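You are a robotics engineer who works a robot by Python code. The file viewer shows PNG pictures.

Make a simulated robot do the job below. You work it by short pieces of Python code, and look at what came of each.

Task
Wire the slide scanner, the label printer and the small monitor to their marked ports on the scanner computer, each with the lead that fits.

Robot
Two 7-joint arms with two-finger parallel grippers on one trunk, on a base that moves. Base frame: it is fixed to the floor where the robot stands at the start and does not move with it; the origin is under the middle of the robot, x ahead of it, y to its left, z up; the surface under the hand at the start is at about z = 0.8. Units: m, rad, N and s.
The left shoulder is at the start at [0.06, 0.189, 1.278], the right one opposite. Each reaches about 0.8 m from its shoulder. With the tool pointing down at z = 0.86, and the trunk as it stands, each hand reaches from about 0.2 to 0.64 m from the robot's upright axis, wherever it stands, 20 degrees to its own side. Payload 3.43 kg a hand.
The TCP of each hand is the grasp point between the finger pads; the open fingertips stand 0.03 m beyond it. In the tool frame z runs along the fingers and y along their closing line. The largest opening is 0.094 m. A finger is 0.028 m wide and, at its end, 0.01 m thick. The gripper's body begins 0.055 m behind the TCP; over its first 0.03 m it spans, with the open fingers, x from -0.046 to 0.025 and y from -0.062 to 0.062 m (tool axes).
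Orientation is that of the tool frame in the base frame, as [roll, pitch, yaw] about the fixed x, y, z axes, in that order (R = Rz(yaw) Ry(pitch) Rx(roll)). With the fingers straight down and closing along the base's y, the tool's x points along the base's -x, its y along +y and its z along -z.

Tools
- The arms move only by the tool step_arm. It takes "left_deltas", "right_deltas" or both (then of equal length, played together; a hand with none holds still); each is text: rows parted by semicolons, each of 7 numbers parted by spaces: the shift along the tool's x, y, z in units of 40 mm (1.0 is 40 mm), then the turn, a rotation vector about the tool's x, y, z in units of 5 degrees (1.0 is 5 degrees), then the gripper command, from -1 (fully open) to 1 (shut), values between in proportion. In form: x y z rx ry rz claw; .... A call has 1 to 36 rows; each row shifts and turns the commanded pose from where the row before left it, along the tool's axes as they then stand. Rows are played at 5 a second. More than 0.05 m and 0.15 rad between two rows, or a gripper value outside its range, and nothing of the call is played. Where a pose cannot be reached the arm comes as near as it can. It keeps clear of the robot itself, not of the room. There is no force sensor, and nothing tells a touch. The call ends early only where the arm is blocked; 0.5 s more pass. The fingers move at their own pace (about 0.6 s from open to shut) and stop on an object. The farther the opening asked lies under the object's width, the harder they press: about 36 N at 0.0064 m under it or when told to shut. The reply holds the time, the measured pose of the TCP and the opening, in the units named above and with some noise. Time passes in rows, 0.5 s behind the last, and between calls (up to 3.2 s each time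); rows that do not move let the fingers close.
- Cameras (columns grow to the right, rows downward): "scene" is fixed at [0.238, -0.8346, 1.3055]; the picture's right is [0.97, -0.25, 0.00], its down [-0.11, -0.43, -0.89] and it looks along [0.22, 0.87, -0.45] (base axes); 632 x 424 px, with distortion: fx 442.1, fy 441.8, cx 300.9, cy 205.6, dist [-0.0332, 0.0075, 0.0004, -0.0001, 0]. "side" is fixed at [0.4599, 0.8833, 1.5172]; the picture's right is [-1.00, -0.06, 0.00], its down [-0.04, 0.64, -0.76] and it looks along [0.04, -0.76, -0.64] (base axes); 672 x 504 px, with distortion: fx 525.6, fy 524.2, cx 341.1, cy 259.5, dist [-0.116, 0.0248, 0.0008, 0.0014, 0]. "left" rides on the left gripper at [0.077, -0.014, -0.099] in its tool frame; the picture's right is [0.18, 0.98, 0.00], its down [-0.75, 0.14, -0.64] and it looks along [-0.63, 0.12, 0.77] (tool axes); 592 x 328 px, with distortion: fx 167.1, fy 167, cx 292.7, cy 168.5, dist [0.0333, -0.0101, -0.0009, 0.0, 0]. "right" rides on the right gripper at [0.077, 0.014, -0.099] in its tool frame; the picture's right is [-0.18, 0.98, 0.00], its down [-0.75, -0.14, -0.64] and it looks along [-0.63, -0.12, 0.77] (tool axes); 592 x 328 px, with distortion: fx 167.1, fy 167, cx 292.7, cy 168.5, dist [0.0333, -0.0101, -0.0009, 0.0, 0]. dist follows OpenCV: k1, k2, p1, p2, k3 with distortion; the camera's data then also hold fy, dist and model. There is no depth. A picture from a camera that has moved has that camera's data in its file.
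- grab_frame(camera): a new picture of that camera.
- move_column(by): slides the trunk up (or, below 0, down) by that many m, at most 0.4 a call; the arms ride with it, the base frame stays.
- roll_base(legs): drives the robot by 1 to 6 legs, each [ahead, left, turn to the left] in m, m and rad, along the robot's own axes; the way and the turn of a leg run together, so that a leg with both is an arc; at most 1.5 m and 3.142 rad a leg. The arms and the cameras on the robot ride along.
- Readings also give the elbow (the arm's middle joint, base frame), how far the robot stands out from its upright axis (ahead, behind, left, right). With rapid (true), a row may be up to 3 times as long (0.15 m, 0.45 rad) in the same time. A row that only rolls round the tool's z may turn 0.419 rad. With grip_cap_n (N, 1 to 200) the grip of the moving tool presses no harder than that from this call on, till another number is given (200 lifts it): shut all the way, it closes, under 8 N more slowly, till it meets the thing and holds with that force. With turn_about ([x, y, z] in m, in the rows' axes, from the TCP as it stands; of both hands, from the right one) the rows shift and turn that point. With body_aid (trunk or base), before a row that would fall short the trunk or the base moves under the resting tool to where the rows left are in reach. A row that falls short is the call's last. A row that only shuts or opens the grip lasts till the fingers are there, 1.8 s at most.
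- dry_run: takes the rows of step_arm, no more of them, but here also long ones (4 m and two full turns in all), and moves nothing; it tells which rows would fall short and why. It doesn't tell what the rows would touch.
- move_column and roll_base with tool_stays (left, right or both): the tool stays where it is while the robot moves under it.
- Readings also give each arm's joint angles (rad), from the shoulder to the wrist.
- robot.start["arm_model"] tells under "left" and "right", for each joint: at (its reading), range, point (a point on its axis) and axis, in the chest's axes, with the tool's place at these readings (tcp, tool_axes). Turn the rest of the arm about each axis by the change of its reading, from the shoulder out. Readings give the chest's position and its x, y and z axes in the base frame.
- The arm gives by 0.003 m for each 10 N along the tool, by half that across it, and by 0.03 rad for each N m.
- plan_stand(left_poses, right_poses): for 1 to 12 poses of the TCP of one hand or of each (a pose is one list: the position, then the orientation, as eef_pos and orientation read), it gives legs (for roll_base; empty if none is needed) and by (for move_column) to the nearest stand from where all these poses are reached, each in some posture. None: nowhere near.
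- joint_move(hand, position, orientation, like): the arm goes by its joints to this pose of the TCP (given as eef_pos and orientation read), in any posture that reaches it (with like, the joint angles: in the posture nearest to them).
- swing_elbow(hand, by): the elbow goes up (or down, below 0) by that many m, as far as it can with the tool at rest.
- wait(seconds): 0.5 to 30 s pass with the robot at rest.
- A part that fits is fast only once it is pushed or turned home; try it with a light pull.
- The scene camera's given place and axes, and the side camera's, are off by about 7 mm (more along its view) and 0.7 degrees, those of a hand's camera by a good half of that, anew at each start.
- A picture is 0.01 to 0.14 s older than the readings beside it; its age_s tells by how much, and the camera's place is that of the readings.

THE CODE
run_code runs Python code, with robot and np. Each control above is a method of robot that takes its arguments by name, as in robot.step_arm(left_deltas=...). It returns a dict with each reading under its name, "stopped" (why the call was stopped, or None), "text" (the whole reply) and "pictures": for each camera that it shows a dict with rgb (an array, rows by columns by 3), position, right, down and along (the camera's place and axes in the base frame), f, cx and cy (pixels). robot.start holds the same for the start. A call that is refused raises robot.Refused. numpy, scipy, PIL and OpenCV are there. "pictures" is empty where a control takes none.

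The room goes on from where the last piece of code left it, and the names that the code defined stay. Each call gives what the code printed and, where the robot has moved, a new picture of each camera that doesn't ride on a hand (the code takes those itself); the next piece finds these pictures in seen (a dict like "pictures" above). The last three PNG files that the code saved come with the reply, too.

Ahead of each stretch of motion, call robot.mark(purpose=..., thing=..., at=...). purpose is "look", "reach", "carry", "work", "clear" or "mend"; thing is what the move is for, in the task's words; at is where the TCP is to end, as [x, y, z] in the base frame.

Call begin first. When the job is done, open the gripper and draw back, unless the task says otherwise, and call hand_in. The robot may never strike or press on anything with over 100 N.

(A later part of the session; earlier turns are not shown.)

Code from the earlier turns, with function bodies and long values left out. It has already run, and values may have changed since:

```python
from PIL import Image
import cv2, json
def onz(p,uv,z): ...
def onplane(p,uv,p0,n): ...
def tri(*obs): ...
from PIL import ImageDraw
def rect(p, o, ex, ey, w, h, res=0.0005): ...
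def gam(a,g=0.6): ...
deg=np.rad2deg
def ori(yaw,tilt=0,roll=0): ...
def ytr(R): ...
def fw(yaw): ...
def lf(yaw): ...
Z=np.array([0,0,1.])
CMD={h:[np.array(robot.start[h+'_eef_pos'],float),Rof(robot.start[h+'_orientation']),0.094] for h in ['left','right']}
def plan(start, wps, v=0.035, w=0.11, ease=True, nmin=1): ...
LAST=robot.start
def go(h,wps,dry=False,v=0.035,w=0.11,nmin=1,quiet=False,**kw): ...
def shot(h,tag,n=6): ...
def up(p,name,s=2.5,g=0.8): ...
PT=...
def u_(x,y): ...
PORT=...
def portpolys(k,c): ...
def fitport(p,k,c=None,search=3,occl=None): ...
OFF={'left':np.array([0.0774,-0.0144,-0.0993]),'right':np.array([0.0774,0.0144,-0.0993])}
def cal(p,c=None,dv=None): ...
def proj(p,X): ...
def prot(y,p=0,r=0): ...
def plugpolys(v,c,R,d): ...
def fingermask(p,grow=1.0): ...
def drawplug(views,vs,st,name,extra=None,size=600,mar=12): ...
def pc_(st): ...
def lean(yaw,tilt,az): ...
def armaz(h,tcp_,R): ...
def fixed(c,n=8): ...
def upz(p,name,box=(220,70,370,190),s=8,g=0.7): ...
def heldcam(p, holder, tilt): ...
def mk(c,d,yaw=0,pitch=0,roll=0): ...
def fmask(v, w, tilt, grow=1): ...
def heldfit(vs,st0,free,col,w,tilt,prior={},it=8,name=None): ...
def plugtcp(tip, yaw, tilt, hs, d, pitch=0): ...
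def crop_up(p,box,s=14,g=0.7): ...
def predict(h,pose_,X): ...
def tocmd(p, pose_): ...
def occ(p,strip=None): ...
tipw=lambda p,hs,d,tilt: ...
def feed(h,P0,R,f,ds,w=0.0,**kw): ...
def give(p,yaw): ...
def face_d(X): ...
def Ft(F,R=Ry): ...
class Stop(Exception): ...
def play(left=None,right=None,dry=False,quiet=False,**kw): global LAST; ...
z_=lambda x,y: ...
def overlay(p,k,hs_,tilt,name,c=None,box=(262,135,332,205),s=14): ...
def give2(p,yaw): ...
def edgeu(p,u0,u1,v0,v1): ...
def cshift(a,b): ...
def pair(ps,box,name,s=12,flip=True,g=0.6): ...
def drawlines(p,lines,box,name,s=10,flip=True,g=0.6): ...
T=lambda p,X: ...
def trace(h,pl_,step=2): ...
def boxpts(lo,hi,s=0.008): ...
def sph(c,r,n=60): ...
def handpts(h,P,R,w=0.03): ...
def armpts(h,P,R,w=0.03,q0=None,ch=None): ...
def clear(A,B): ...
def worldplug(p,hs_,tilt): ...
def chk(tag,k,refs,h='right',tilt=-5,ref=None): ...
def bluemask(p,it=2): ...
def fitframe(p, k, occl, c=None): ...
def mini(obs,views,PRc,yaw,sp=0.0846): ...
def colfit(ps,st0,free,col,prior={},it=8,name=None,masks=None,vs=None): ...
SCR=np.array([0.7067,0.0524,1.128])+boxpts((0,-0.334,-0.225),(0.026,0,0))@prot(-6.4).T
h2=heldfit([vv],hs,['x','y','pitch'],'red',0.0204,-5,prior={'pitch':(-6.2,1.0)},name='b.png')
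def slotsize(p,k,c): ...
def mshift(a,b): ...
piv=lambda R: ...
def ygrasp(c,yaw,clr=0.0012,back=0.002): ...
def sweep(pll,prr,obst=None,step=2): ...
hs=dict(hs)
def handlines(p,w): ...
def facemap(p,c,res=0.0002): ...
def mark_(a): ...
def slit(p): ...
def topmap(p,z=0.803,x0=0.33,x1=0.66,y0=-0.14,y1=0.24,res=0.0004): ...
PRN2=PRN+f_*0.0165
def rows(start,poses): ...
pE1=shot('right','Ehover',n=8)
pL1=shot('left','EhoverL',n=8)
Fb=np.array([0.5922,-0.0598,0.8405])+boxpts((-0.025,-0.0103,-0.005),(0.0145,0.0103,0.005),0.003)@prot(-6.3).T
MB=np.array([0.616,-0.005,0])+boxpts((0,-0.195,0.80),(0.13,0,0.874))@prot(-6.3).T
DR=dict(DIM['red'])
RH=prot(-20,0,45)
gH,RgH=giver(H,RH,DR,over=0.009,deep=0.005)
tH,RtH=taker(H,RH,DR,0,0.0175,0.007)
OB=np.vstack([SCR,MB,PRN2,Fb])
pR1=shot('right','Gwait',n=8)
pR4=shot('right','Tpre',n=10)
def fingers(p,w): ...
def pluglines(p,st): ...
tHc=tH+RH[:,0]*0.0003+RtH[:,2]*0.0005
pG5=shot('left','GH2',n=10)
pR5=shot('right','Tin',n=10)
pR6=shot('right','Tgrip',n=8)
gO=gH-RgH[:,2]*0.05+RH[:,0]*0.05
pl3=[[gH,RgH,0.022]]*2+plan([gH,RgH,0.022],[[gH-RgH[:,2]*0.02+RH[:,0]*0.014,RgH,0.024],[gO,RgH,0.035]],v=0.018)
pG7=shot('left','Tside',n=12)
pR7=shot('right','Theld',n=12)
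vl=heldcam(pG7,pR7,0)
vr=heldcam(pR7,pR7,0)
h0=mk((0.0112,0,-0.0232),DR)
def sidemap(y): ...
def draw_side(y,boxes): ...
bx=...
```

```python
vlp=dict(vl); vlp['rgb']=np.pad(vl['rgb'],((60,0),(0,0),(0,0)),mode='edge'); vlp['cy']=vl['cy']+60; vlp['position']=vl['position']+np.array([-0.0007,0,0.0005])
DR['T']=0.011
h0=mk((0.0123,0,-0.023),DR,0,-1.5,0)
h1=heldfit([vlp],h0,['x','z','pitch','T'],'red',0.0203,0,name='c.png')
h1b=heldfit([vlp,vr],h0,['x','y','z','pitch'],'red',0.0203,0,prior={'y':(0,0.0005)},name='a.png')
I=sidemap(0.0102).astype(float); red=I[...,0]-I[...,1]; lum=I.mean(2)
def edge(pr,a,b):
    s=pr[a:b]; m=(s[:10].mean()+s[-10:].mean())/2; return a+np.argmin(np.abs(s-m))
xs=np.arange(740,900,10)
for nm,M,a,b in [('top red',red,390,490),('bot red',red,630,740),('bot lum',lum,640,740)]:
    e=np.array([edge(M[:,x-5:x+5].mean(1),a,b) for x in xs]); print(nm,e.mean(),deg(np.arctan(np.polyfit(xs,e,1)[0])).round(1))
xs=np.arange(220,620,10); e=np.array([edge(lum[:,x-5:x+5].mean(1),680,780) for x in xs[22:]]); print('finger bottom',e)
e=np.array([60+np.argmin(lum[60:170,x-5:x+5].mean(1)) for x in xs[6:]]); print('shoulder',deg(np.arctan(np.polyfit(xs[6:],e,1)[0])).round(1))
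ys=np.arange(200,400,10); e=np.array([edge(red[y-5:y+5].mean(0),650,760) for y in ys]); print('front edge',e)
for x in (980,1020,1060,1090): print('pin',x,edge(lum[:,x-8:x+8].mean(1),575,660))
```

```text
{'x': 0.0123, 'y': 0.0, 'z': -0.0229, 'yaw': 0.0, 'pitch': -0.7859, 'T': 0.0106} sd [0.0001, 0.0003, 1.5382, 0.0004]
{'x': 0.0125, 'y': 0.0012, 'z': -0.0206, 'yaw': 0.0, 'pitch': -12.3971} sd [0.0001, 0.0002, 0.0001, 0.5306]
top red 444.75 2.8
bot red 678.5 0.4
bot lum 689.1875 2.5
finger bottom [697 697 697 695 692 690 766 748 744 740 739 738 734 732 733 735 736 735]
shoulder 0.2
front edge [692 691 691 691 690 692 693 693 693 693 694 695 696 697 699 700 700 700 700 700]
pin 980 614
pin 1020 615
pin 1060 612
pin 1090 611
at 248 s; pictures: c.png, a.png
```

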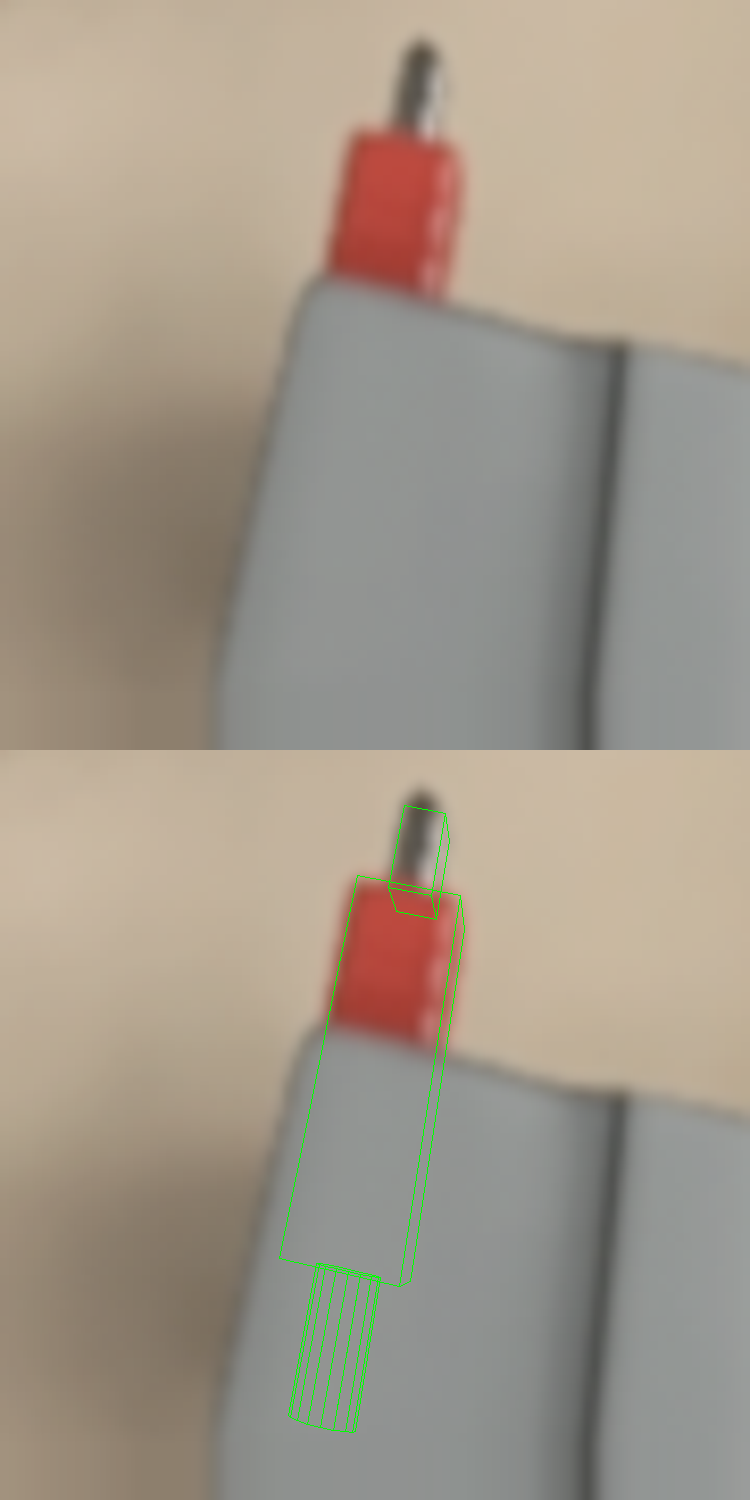

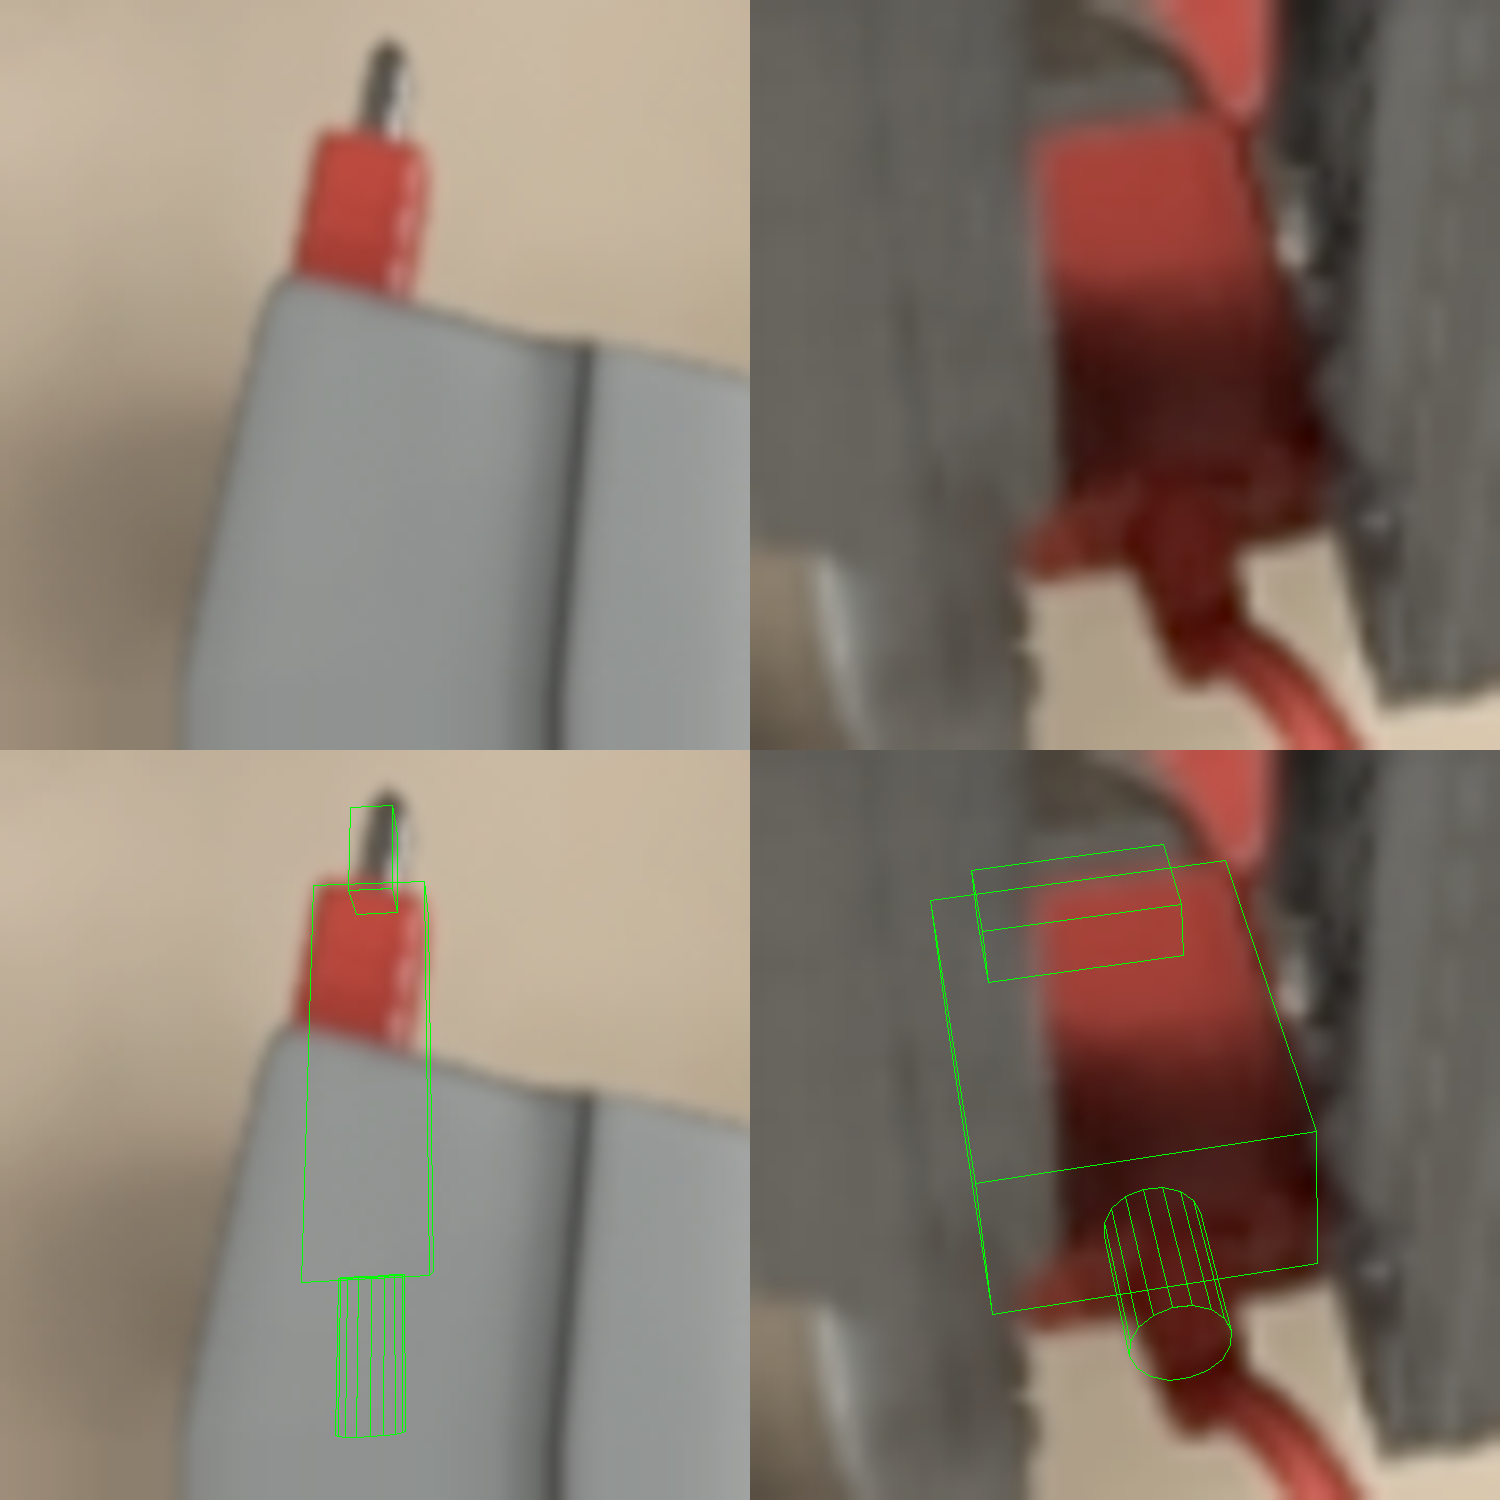

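```python
hs=mk((0.0123,-0.0002,-0.0229),DR,0,-1.2,0); hs['l']=0.0083; hs['T']=0.0106
drawplug([vr],[vr],hs,'a.png',size=600,mar=8)
PORT['MO2']['yaw']=-3.4; PT['MO2']=np.array([0.612,0.1365,0.8404])
obs=[]
for p in (pE1,pR4,pR7,pR1):
    r=fitport(p,'MO2',search=5)
    if r is not None:
        print(p['tag'],r[0].round(2),r[1].round(2),round(r[2],2),onz(cal(p),r[0],0.8404).round(4))
        if r[2]<0.35: obs.append((cal(p),r[0]))
print(tri(*obs))
# computer's front top edge from the left camera
v=cal(pL1); g=pL1['rgb'].astype(float).mean(2); pts=[]
for x in np.arange(480,940,20):
    u,w=u_(x,575); u=int(u); col=g[int(w)-6:int(w)+4,u]; k=col.argmin(); 
    if 0<k<len(col)-1: pts.append(onz(v,(u,int(w)-6+k+0.5*(col[k-1]-col[k+1])/(col[k-1]-2*col[k]+col[k+1])),0.884))
pts=np.array(pts); c=np.polyfit(pts[:,1],pts[:,0],1); print('yaw',-deg(np.arctan(c[0])),'x at .1365',np.polyval(c,0.1365),np.std(pts[:,0]-np.polyval(c,pts[:,1])))
Image.fromarray(topmap(pE1,0.884,0.55,0.8,0.05,0.3,0.0003)).save('b.png'); Image.fromarray(topmap(pL1,0.884,0.55,0.8,0.05,0.4,0.0003)).save('c.png')
```

```text
Ehover [470.59  73.77] [-0.09  0.74] 0.05 [0.6127 0.1364 0.8404]
Tpre [350.49 101.96] [0.12 0.16] 0.05 [0.6126 0.1368 0.8404]
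Theld [354.8  106.59] [0.17 0.55] 0.05 [0.6135 0.1367 0.8404]
Gwait [358.71  87.38] [-0.64  0.45] 0.06 [0.6108 0.1338 0.8404]
(array([0.6133, 0.1369, 0.8396]), [array([0.1, 0.1]), array([-0.3,  0.2]), array([-0.4, -0.2]), array([ 0.5, -0.1])])
yaw -2.9812544669655607 x at .1365 0.6135445947412911 0.00038594785257715713
at 248 s; pictures: a.png, b.png, c.png
```

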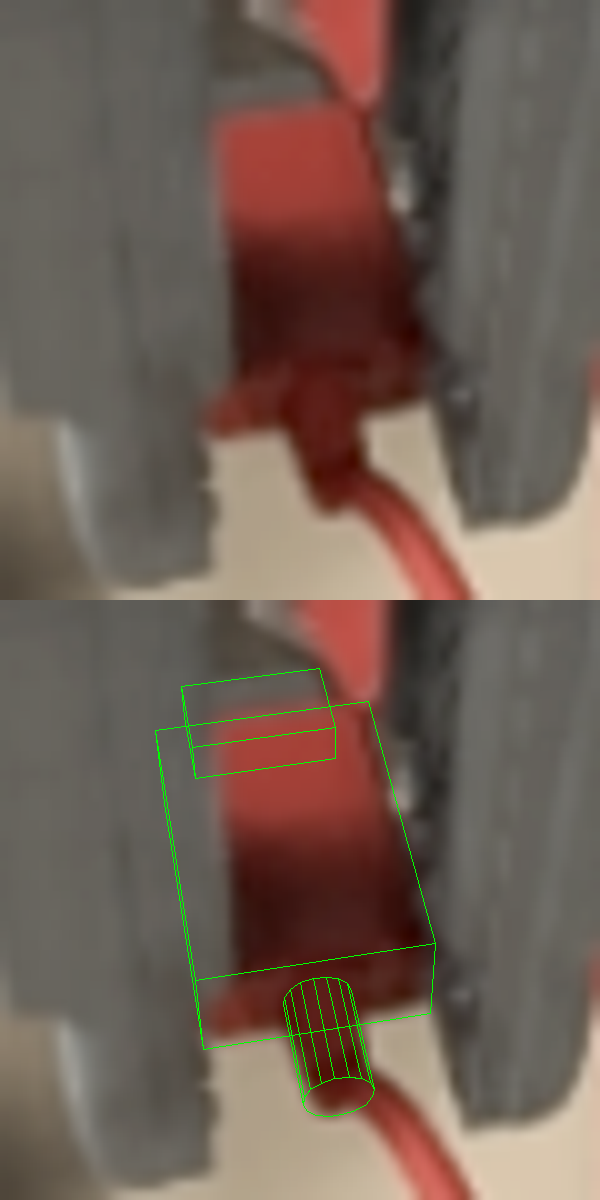

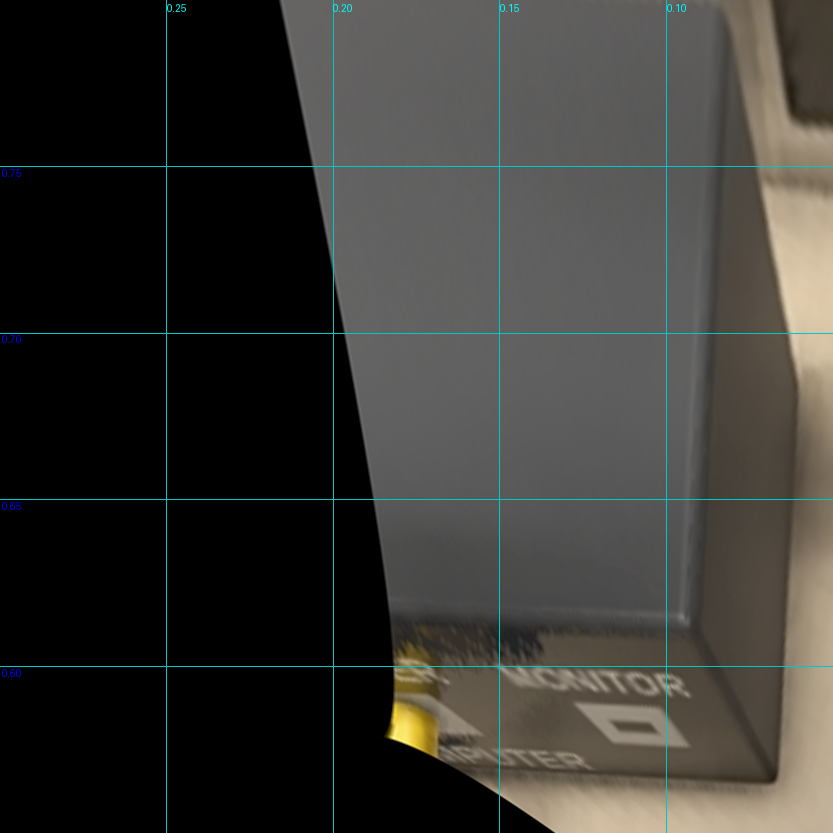

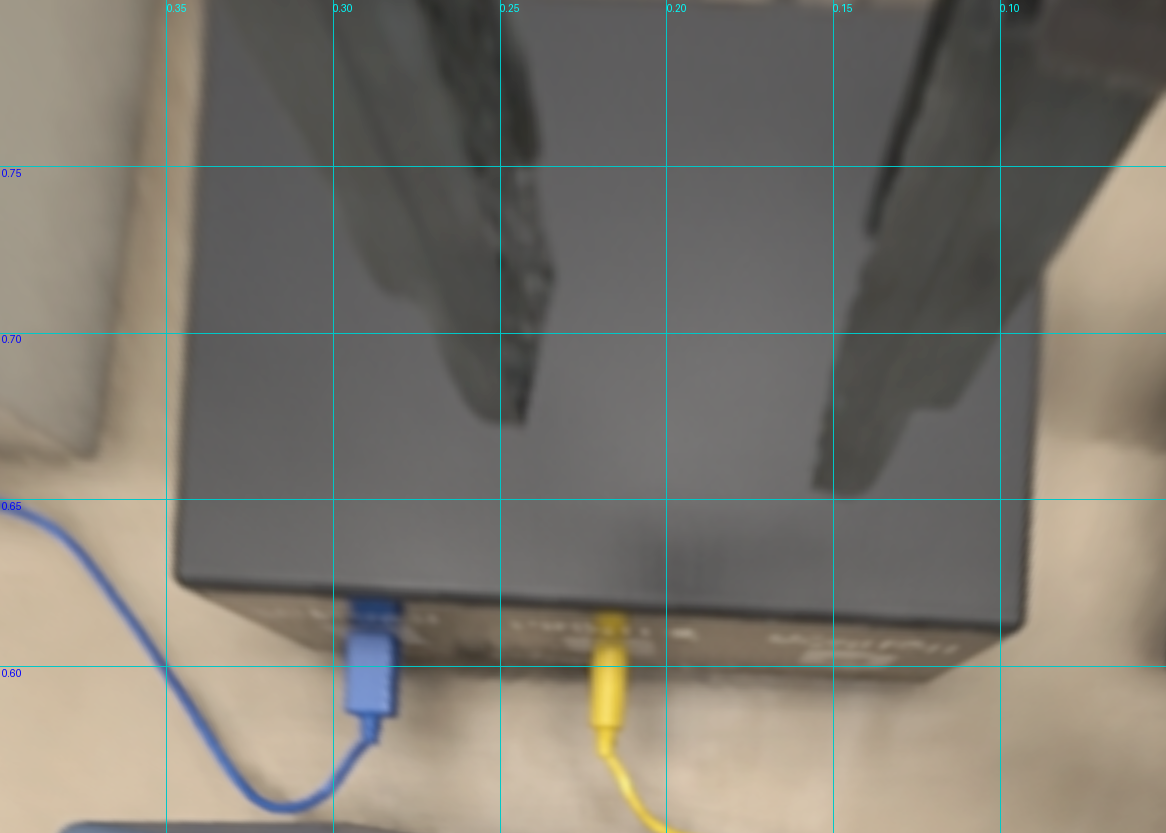

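```python
YM=-3.1; PORT['MO2']['yaw']=YM; PT['MO2']=np.array([0.6129,0.1367,0.8403]); MO=PT['MO2']; fM=fw(YM); lM=lf(YM)
PM,RM=plugtcp(MO,YM,0,hs,hs); print(PM,ytr(RM))
CS=np.array([0.715,0.225,0.915]); RS=ori(-65,0)
plS=plan(CMD['left'],[[[0.598,0.06,0.975],ori(-24,0,-28),0.04],[[0.64,0.17,0.965],ori(-42,0,-6),0.05],[CS+[-0.004,-0.002,0.022],RS,0.06],[CS+Z*0.006,RS,0.06]],v=0.03)
def ip(P,yaw,tilt,daz=0):
    az=10
    for i in range(4): R=lean(yaw,tilt,az+daz); az=armaz('right',P,R)
    return [np.array(P,float),R,0.0]
PF=PM-fM*0.014+Z*0.002
wM=[ip([0.50,-0.035,0.918],-15,32,45),ip([0.515,0.01,0.912],-11,22,12),ip([0.53,0.05,0.902],-8,17,0),ip([0.545,0.09,0.888],-5,10,0),ip([0.556,0.122,0.874],YM,4,0),[PF,RM,0.0]]
prM=plan(CMD['right'],wM,v=0.022,w=0.09); prM=[list(CMD['right'])]*3+prM
CP=np.array([0.611,0.0935,0])+boxpts((0,0,0.80),(0.185,0.254,0.885))@prot(YM).T
print(len(plS),len(prM)); sweep(plS,prM,np.vstack([SCR,MB,PRN2,Fb,CP]))
trace('left',plS,3); trace('right',prM,2)
print('at the port'); sweep([[CS,RS,0.06]],[[PM+fM*0.009,RM,0.02]],np.vstack([SCR,MB,PRN2,Fb]))
play(left=plS+[[CS-Z*0.009,RS,0.06]],right=prM+[[PM+fM*0.02,RM,0.0]],dry=True);
```

```text
[0.5774 0.1388 0.8629] [-3.1  1.2  0. ]
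14 20
[[0.059 0.085 0.126 0.158 0.17  0.177 0.128 0.087 0.056 0.033 0.027]
 [0.042 0.051 0.049 0.048 0.045 0.036 0.017 0.006 0.006 0.006 0.006]
 [0.073 0.073 0.072 0.069 0.066 0.065 0.077 0.056 0.045 0.011 0.008]]
0 [ 0.589 -0.014  0.957] [-0.42  1.3   0.1   1.16  1.07  0.89 -0.79] 0.0 elbow [0.47 0.19 1.31]
3 [0.598 0.062 0.975] [-0.36  1.13  0.1   1.33  0.74  0.76 -0.66] 0.0 elbow [0.47 0.21 1.36]
6 [0.622 0.138 0.97 ] [-0.29  1.11  0.09  1.36  0.36  0.69 -0.63] 0.0 elbow [0.48 0.23 1.37]
9 [0.665 0.194 0.959] [-0.23  1.19  0.05  1.25  0.09  0.7  -0.72] 0.0 elbow [0.49 0.25 1.36]
12 [0.713 0.224 0.932] [-0.17  1.39 -0.03  0.99  0.    0.79 -0.96] 0.0 elbow [0.5  0.26 1.3 ]
13 [0.715 0.225 0.921] [-0.17  1.44 -0.03  0.95  0.    0.79 -0.97] 0.0 elbow [0.5  0.26 1.29]
0 [ 0.49  -0.061  0.916] [ 0.49  1.28  0.02  2.07 -1.48 -0.78  1.25] 0.0 elbow [ 0.46 -0.21  1.33]
2 [ 0.49  -0.061  0.916] [ 0.49  1.28  0.02  2.07 -1.48 -0.78  1.25] 0.0 elbow [ 0.46 -0.21  1.33]
4 [ 0.49  -0.06   0.917] [ 0.46  1.23  0.05  2.12 -1.3  -0.76  1.08] 0.0 elbow [ 0.47 -0.2   1.34]
6 [ 0.493 -0.052  0.918] [ 0.36  1.16  0.13  2.19 -0.93 -0.78  0.77] 0.0 elbow [ 0.48 -0.17  1.35]
8 [ 0.499 -0.039  0.918] [ 0.2   1.12  0.19  2.23 -0.58 -0.87  0.55] 0.0 elbow [ 0.49 -0.12  1.35]
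10 [ 0.508 -0.012  0.915] [-0.02  1.09  0.17  2.23 -0.29 -0.78  0.5 ] 0.0 elbow [ 0.49 -0.05  1.37]
12 [0.521 0.027 0.908] [-0.23  1.1   0.11  2.15 -0.08 -0.57  0.48] 0.0 elbow [0.48 0.01 1.37]
14 [0.536 0.065 0.897] [-0.35  1.15  0.04  2.02  0.01 -0.32  0.46] 0.0 elbow [0.47 0.04 1.37]
16 [0.549 0.102 0.883] [-0.42  1.24 -0.03  1.84  0.05 -0.04  0.45] 0.0 elbow [0.47 0.07 1.35]
18 [0.561 0.134 0.868] [-0.48  1.35 -0.09  1.64 -0.04  0.2   0.58] 0.0 elbow [0.47 0.09 1.33]
19 [0.563 0.14  0.865] [-0.49  1.38 -0.1   1.6  -0.05  0.25  0.6 ] 0.0 elbow [0.47 0.09 1.32]
at the port
[[0.032]
 [0.113]
 [0.03 ]]
every row is in reach
at 248 s; pictures: scene, side
```

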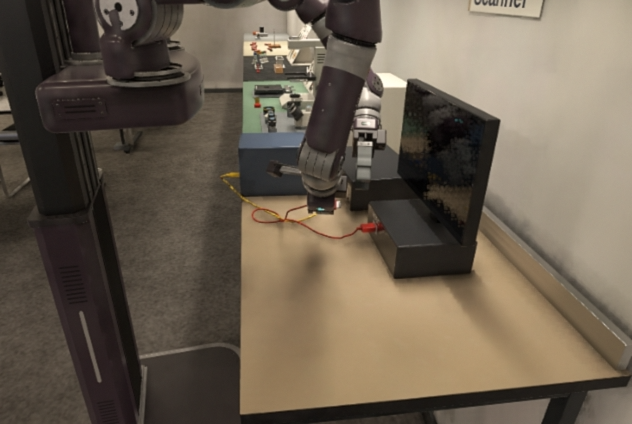

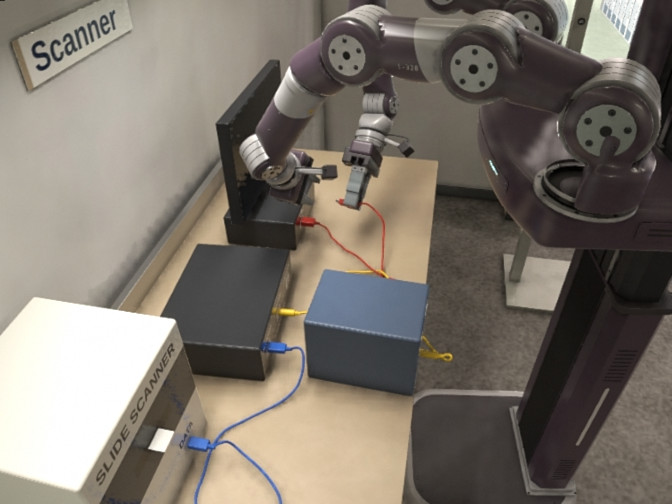

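```python
CS=np.array([0.718,0.233,0.915])
plS=plan(CMD['left'],[[[0.598,0.06,0.975],ori(-24,0,-28),0.04],[[0.64,0.175,0.965],ori(-42,0,-6),0.05],[CS+[-0.004,-0.002,0.022],RS,0.06],[CS+Z*0.006,RS,0.06]],v=0.03)
plS+=[[CS+Z*d,RS,0.06] for d in (0.003,0.0005,-0.002,-0.004,-0.006,-0.008)]
sd0=fixed('side'); sc0=fixed('scene')
robot.mark(purpose='carry',thing='red monitor lead plug to the computer MONITOR port',at=list(map(float,PF)))
play(left=plS,right=prM)
print(LAST['right_joint angles'])
m1,sm1=chk('mon1','MO2',['MO2'],tilt=0)
overlay(m1,'MO2',hs,0,'a.png',box=(258,128,338,203),s=11); up(m1,'b.png')
```

```text
left t 252.6 pos [0.7184 0.2349 0.9155] ytr [-65.2  -0.   -0. ] err mm [0.4 1.9 8.5] rot [-0.01  0.03 -0.24] grip 0.0601 stopped None
right t 252.6 pos [0.5647 0.1405 0.8668] ytr [-3.   1.1 -0. ] err mm [1.3 0.9 1.9] rot [-0.03  0.06  0.14] grip 0.0199 stopped None
[-0.49, 1.361, -0.068, 1.567, -0.035, 0.265, 0.578]
give (array([0.9, 1.3, 1.4]), array([-0.03,  0.05,  0.14]))
tip rel [-13.1   1.4   3.4]
MO2 [302.03 185.03] 0.68 [0.6121 0.1382 0.8404] -> tip rel by it [-12.2  -0.    3.3]
at 253 s; pictures: scene, side, a.png, b.png
```

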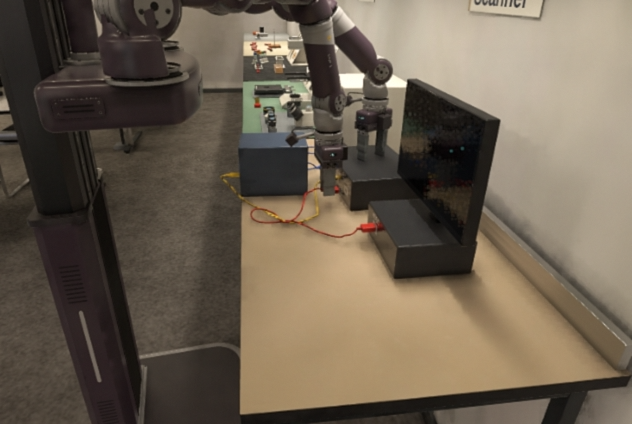

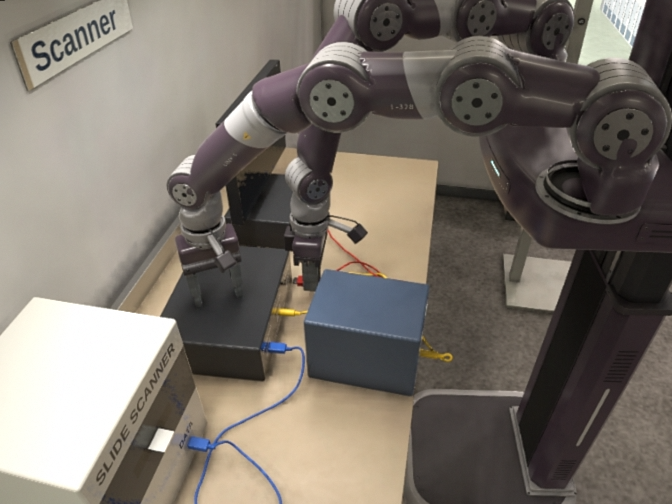

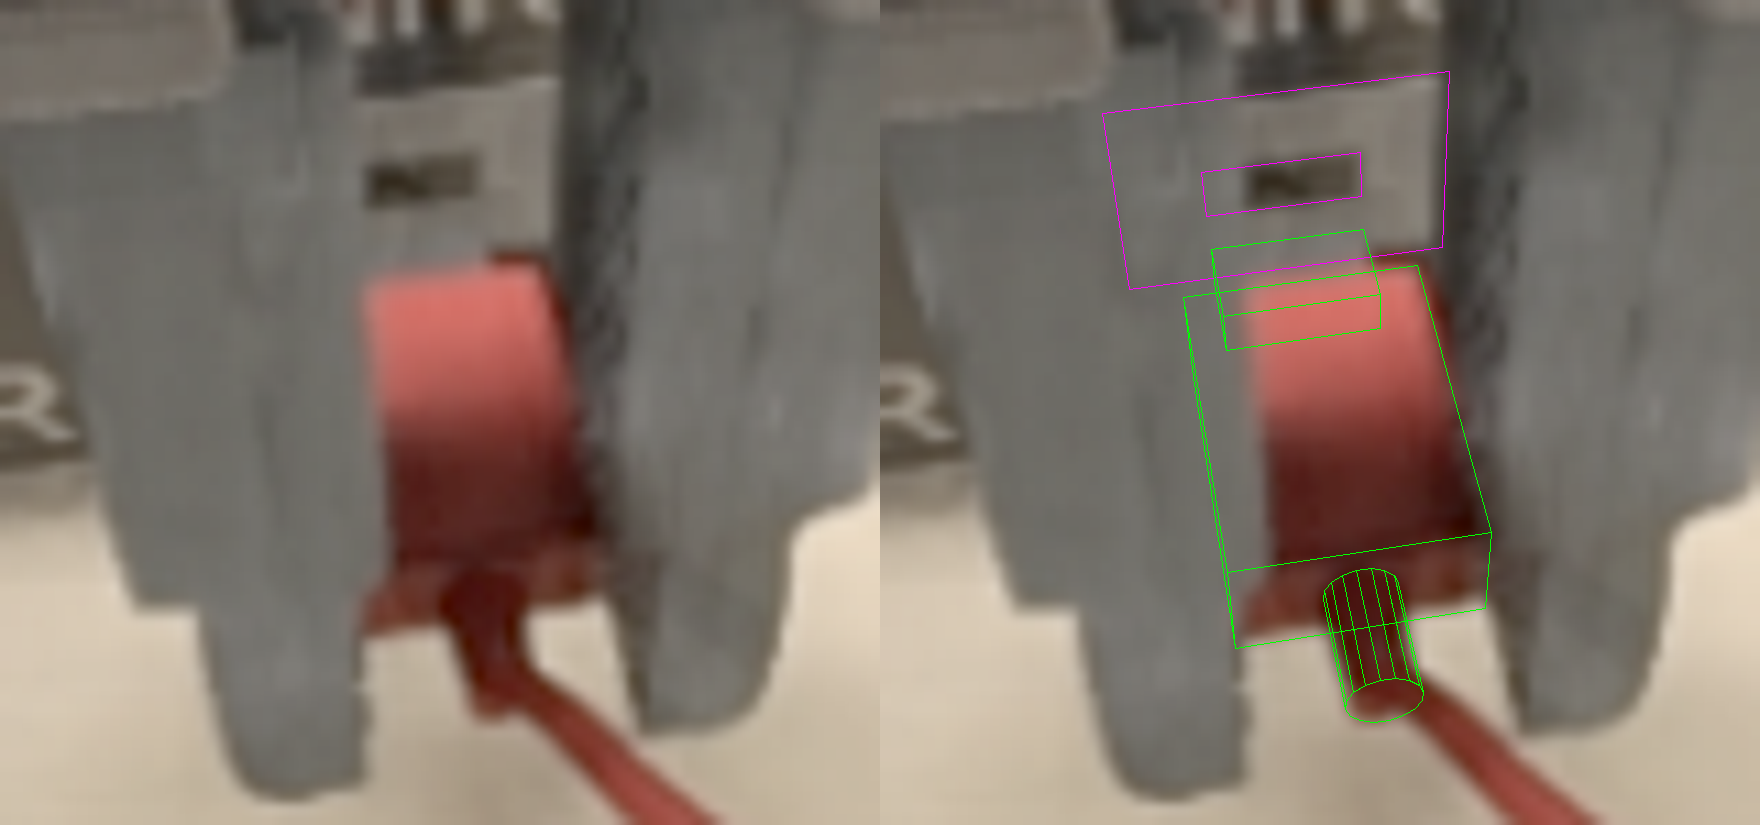

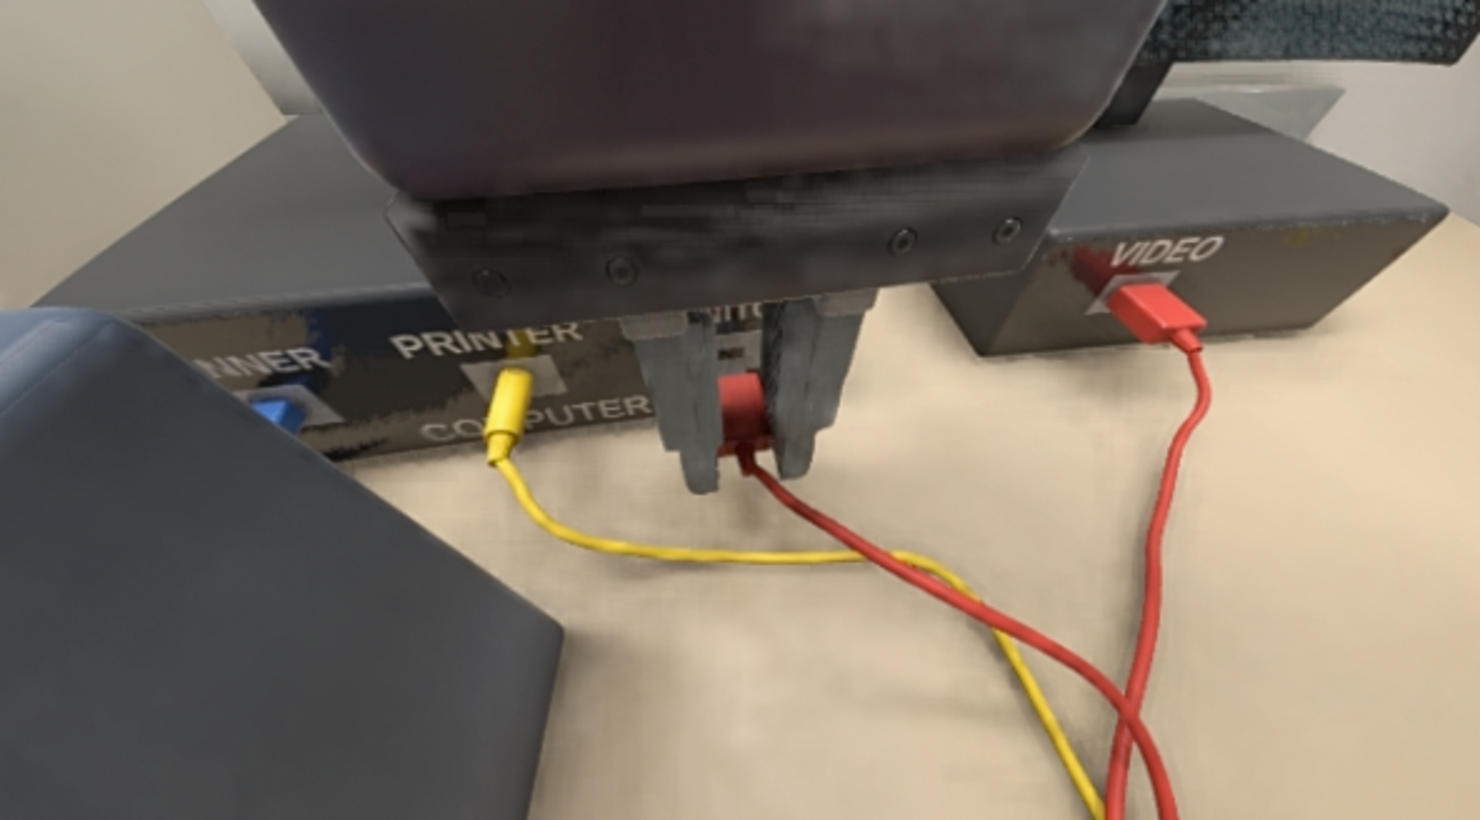

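```python
P0,RI=tocmd(m1,(PM,RM)); P0=P0+lM*0.0001+Z*0.0002
robot.mark(purpose='work',thing='red monitor lead plug into the computer MONITOR port',at=list(map(float,P0+fM*0.016)))
go('right',[[P0-fM*0.008,RI,0.0],[P0-fM*0.003,RI,0.0]],v=0.004)
m2,sm2=chk('mon2','MO2',[],tilt=0,ref=sm1)
overlay(m2,'MO2',hs,0,'a.png',box=(268,148,328,203),s=14)
sd=fixed('side',12); sc=fixed('scene',12)
wP=worldplug(m2,hs,0)
def portl(k): return [(list(P3)+[P3[0]],(255,0,255)) for i,P3 in portpolys(k,PT[k])]
def both(p,lines,box,name,s):
    drawlines(p,lines,box,'t1.png',s=s,flip=False); drawlines(p,[],box,'t2.png',s=s,flip=False)
    Image.fromarray(np.hstack([np.array(Image.open('t2.png')),np.array(Image.open('t1.png'))])).save(name)
both(sd,portl('MO2')+pluglines(sd,wP),(275,262,315,298),'b.png',20)
both(sc,portl('MO2')+pluglines(sc,wP),(325,175,360,205),'c.png',22)
```

```text
right t 253.9 pos [0.5727 0.1378 0.8614] ytr [-3.   1.  -0.1] err mm [-0.7 -0.  -0.3] rot [-0.11  0.29  0.23] grip 0.0199 stopped None
give (array([-0.6,  0.8, -0.1]), array([-0.13,  0.28,  0.23]))
tip rel [-4.6 -0.4 -1.4]
computer [-0.   -0.05] [0.   0.01]
at 254 s; pictures: scene, side, t1.png, t2.png, c.png
```

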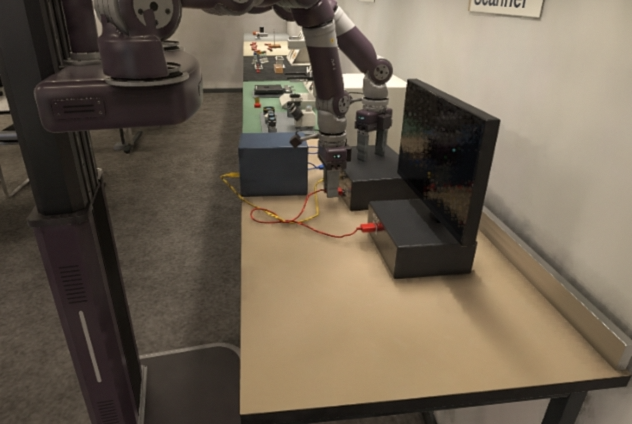

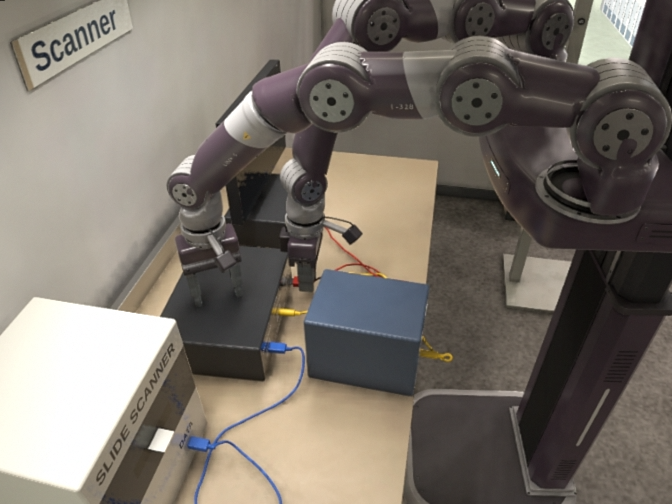

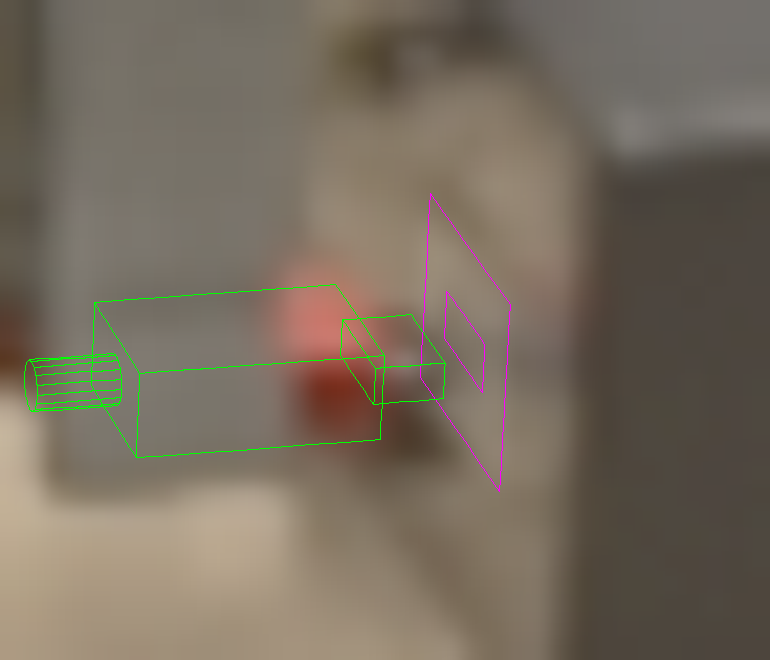

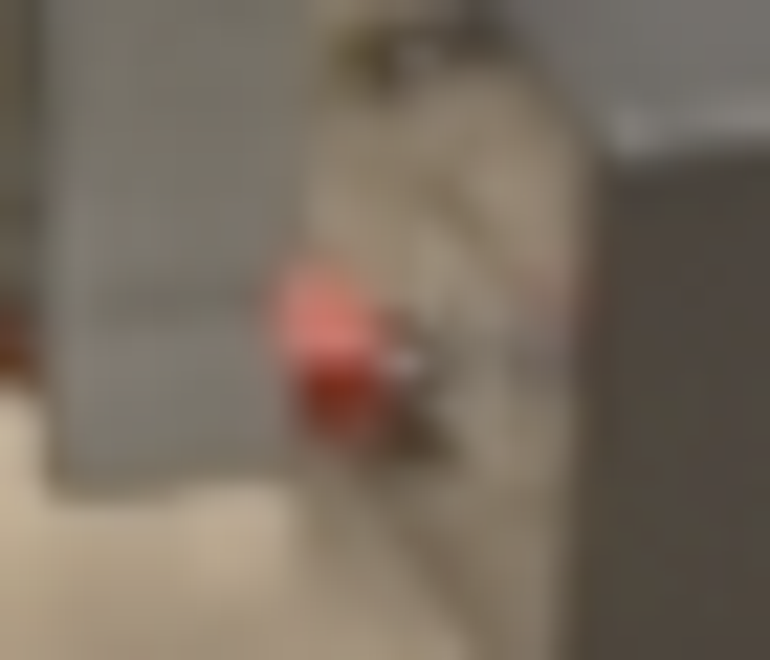

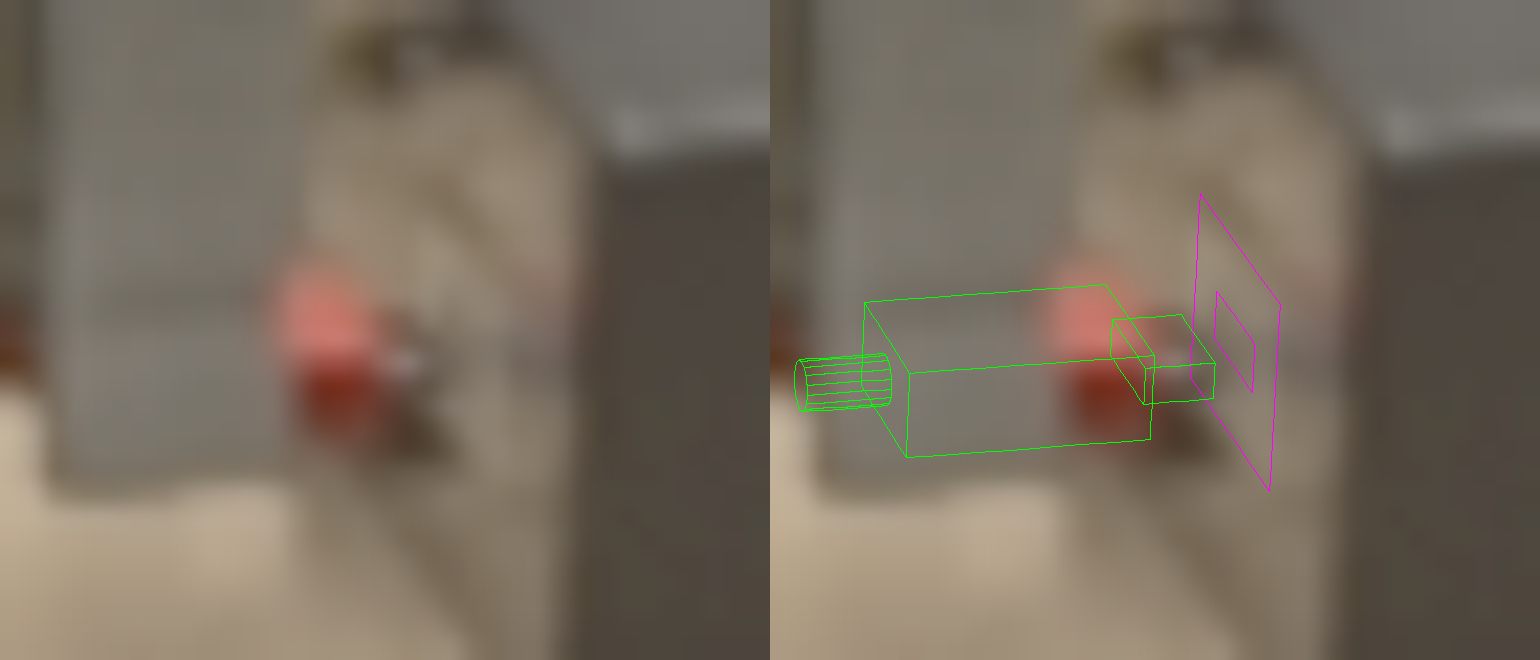

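View /tmp/a.png

```text
The path /tmp/a.png does not exist. Please provide a valid path.
```

```python
overlay(m2,'MO2',hs,0,'a.png',box=(268,148,328,203),s=14)
Image.open('b.png').save('b2.png')
for nm,p in (('m1',m1),('m2',m2)):
    print(nm,p['eef'],np.array(p['position'])-p['R']@OFF['right'])
    # scene features through the hand camera: PRINTER frame and VIDEO frame
    for k,c0 in (('PR2',MO+lM*0.0846),('VID2',PT['VID2'])):
        PORT['PR2']['yaw']=YM
        a=p['rgb'].astype(int); occ=cv2.dilate((((a[...,1]-a[...,2])>28)|((a[...,0]-a[...,1])>22)).astype(np.uint8),np.ones((3,3),np.uint8)).astype(float)
        uv,s_=fitframe(p,k,occ,c0); X=onplane(cal(p),uv,c0,fM); print('  ',k,s_.round(2),((X-c0)*1000).round(1))
    occ=np.maximum(fingermask(p),fmask(heldcam(p,p,0),0.02,0)); v=heldcam(p,p,0)
    for i,P3 in plugpolys(v,pc_(hs),prot(0,hs['pitch'],0),hs): cv2.fillConvexPoly(occ,np.round(proj(v,P3)).astype(np.int32),1)
    r=fitport(p,'MO2',search=2,occl=cv2.dilate(occ,np.ones((2,2)))); X=onplane(cal(p),r[0],MO,fM); print('   MO',r[1].round(2),round(r[2],2),((X-MO)*1000).round(1))
```

```text
m1 [0.5647 0.1405 0.8668] [0.564  0.1412 0.8659]
   PR2 [0.33 0.18] [0.  0.2 0.3]
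   VID2 [0.21 0.6 ] [0.1 1.1 1. ]
   MO [ 0.78 -0.07] 0.12 [0.  0.9 0. ]
m2 [0.5727 0.1378 0.8614] [0.5731 0.1395 0.862 ]
   PR2 [ 0.28 -0.39] [ 0.   0.4 -0.5]
   VID2 [1.14 0.04] [0.1 1.7 0.3]
   MO [ 0.99 -0.66] 0.15 [ 0.1  1.  -0.8]
at 254 s; pictures: a.png, b2.png
```

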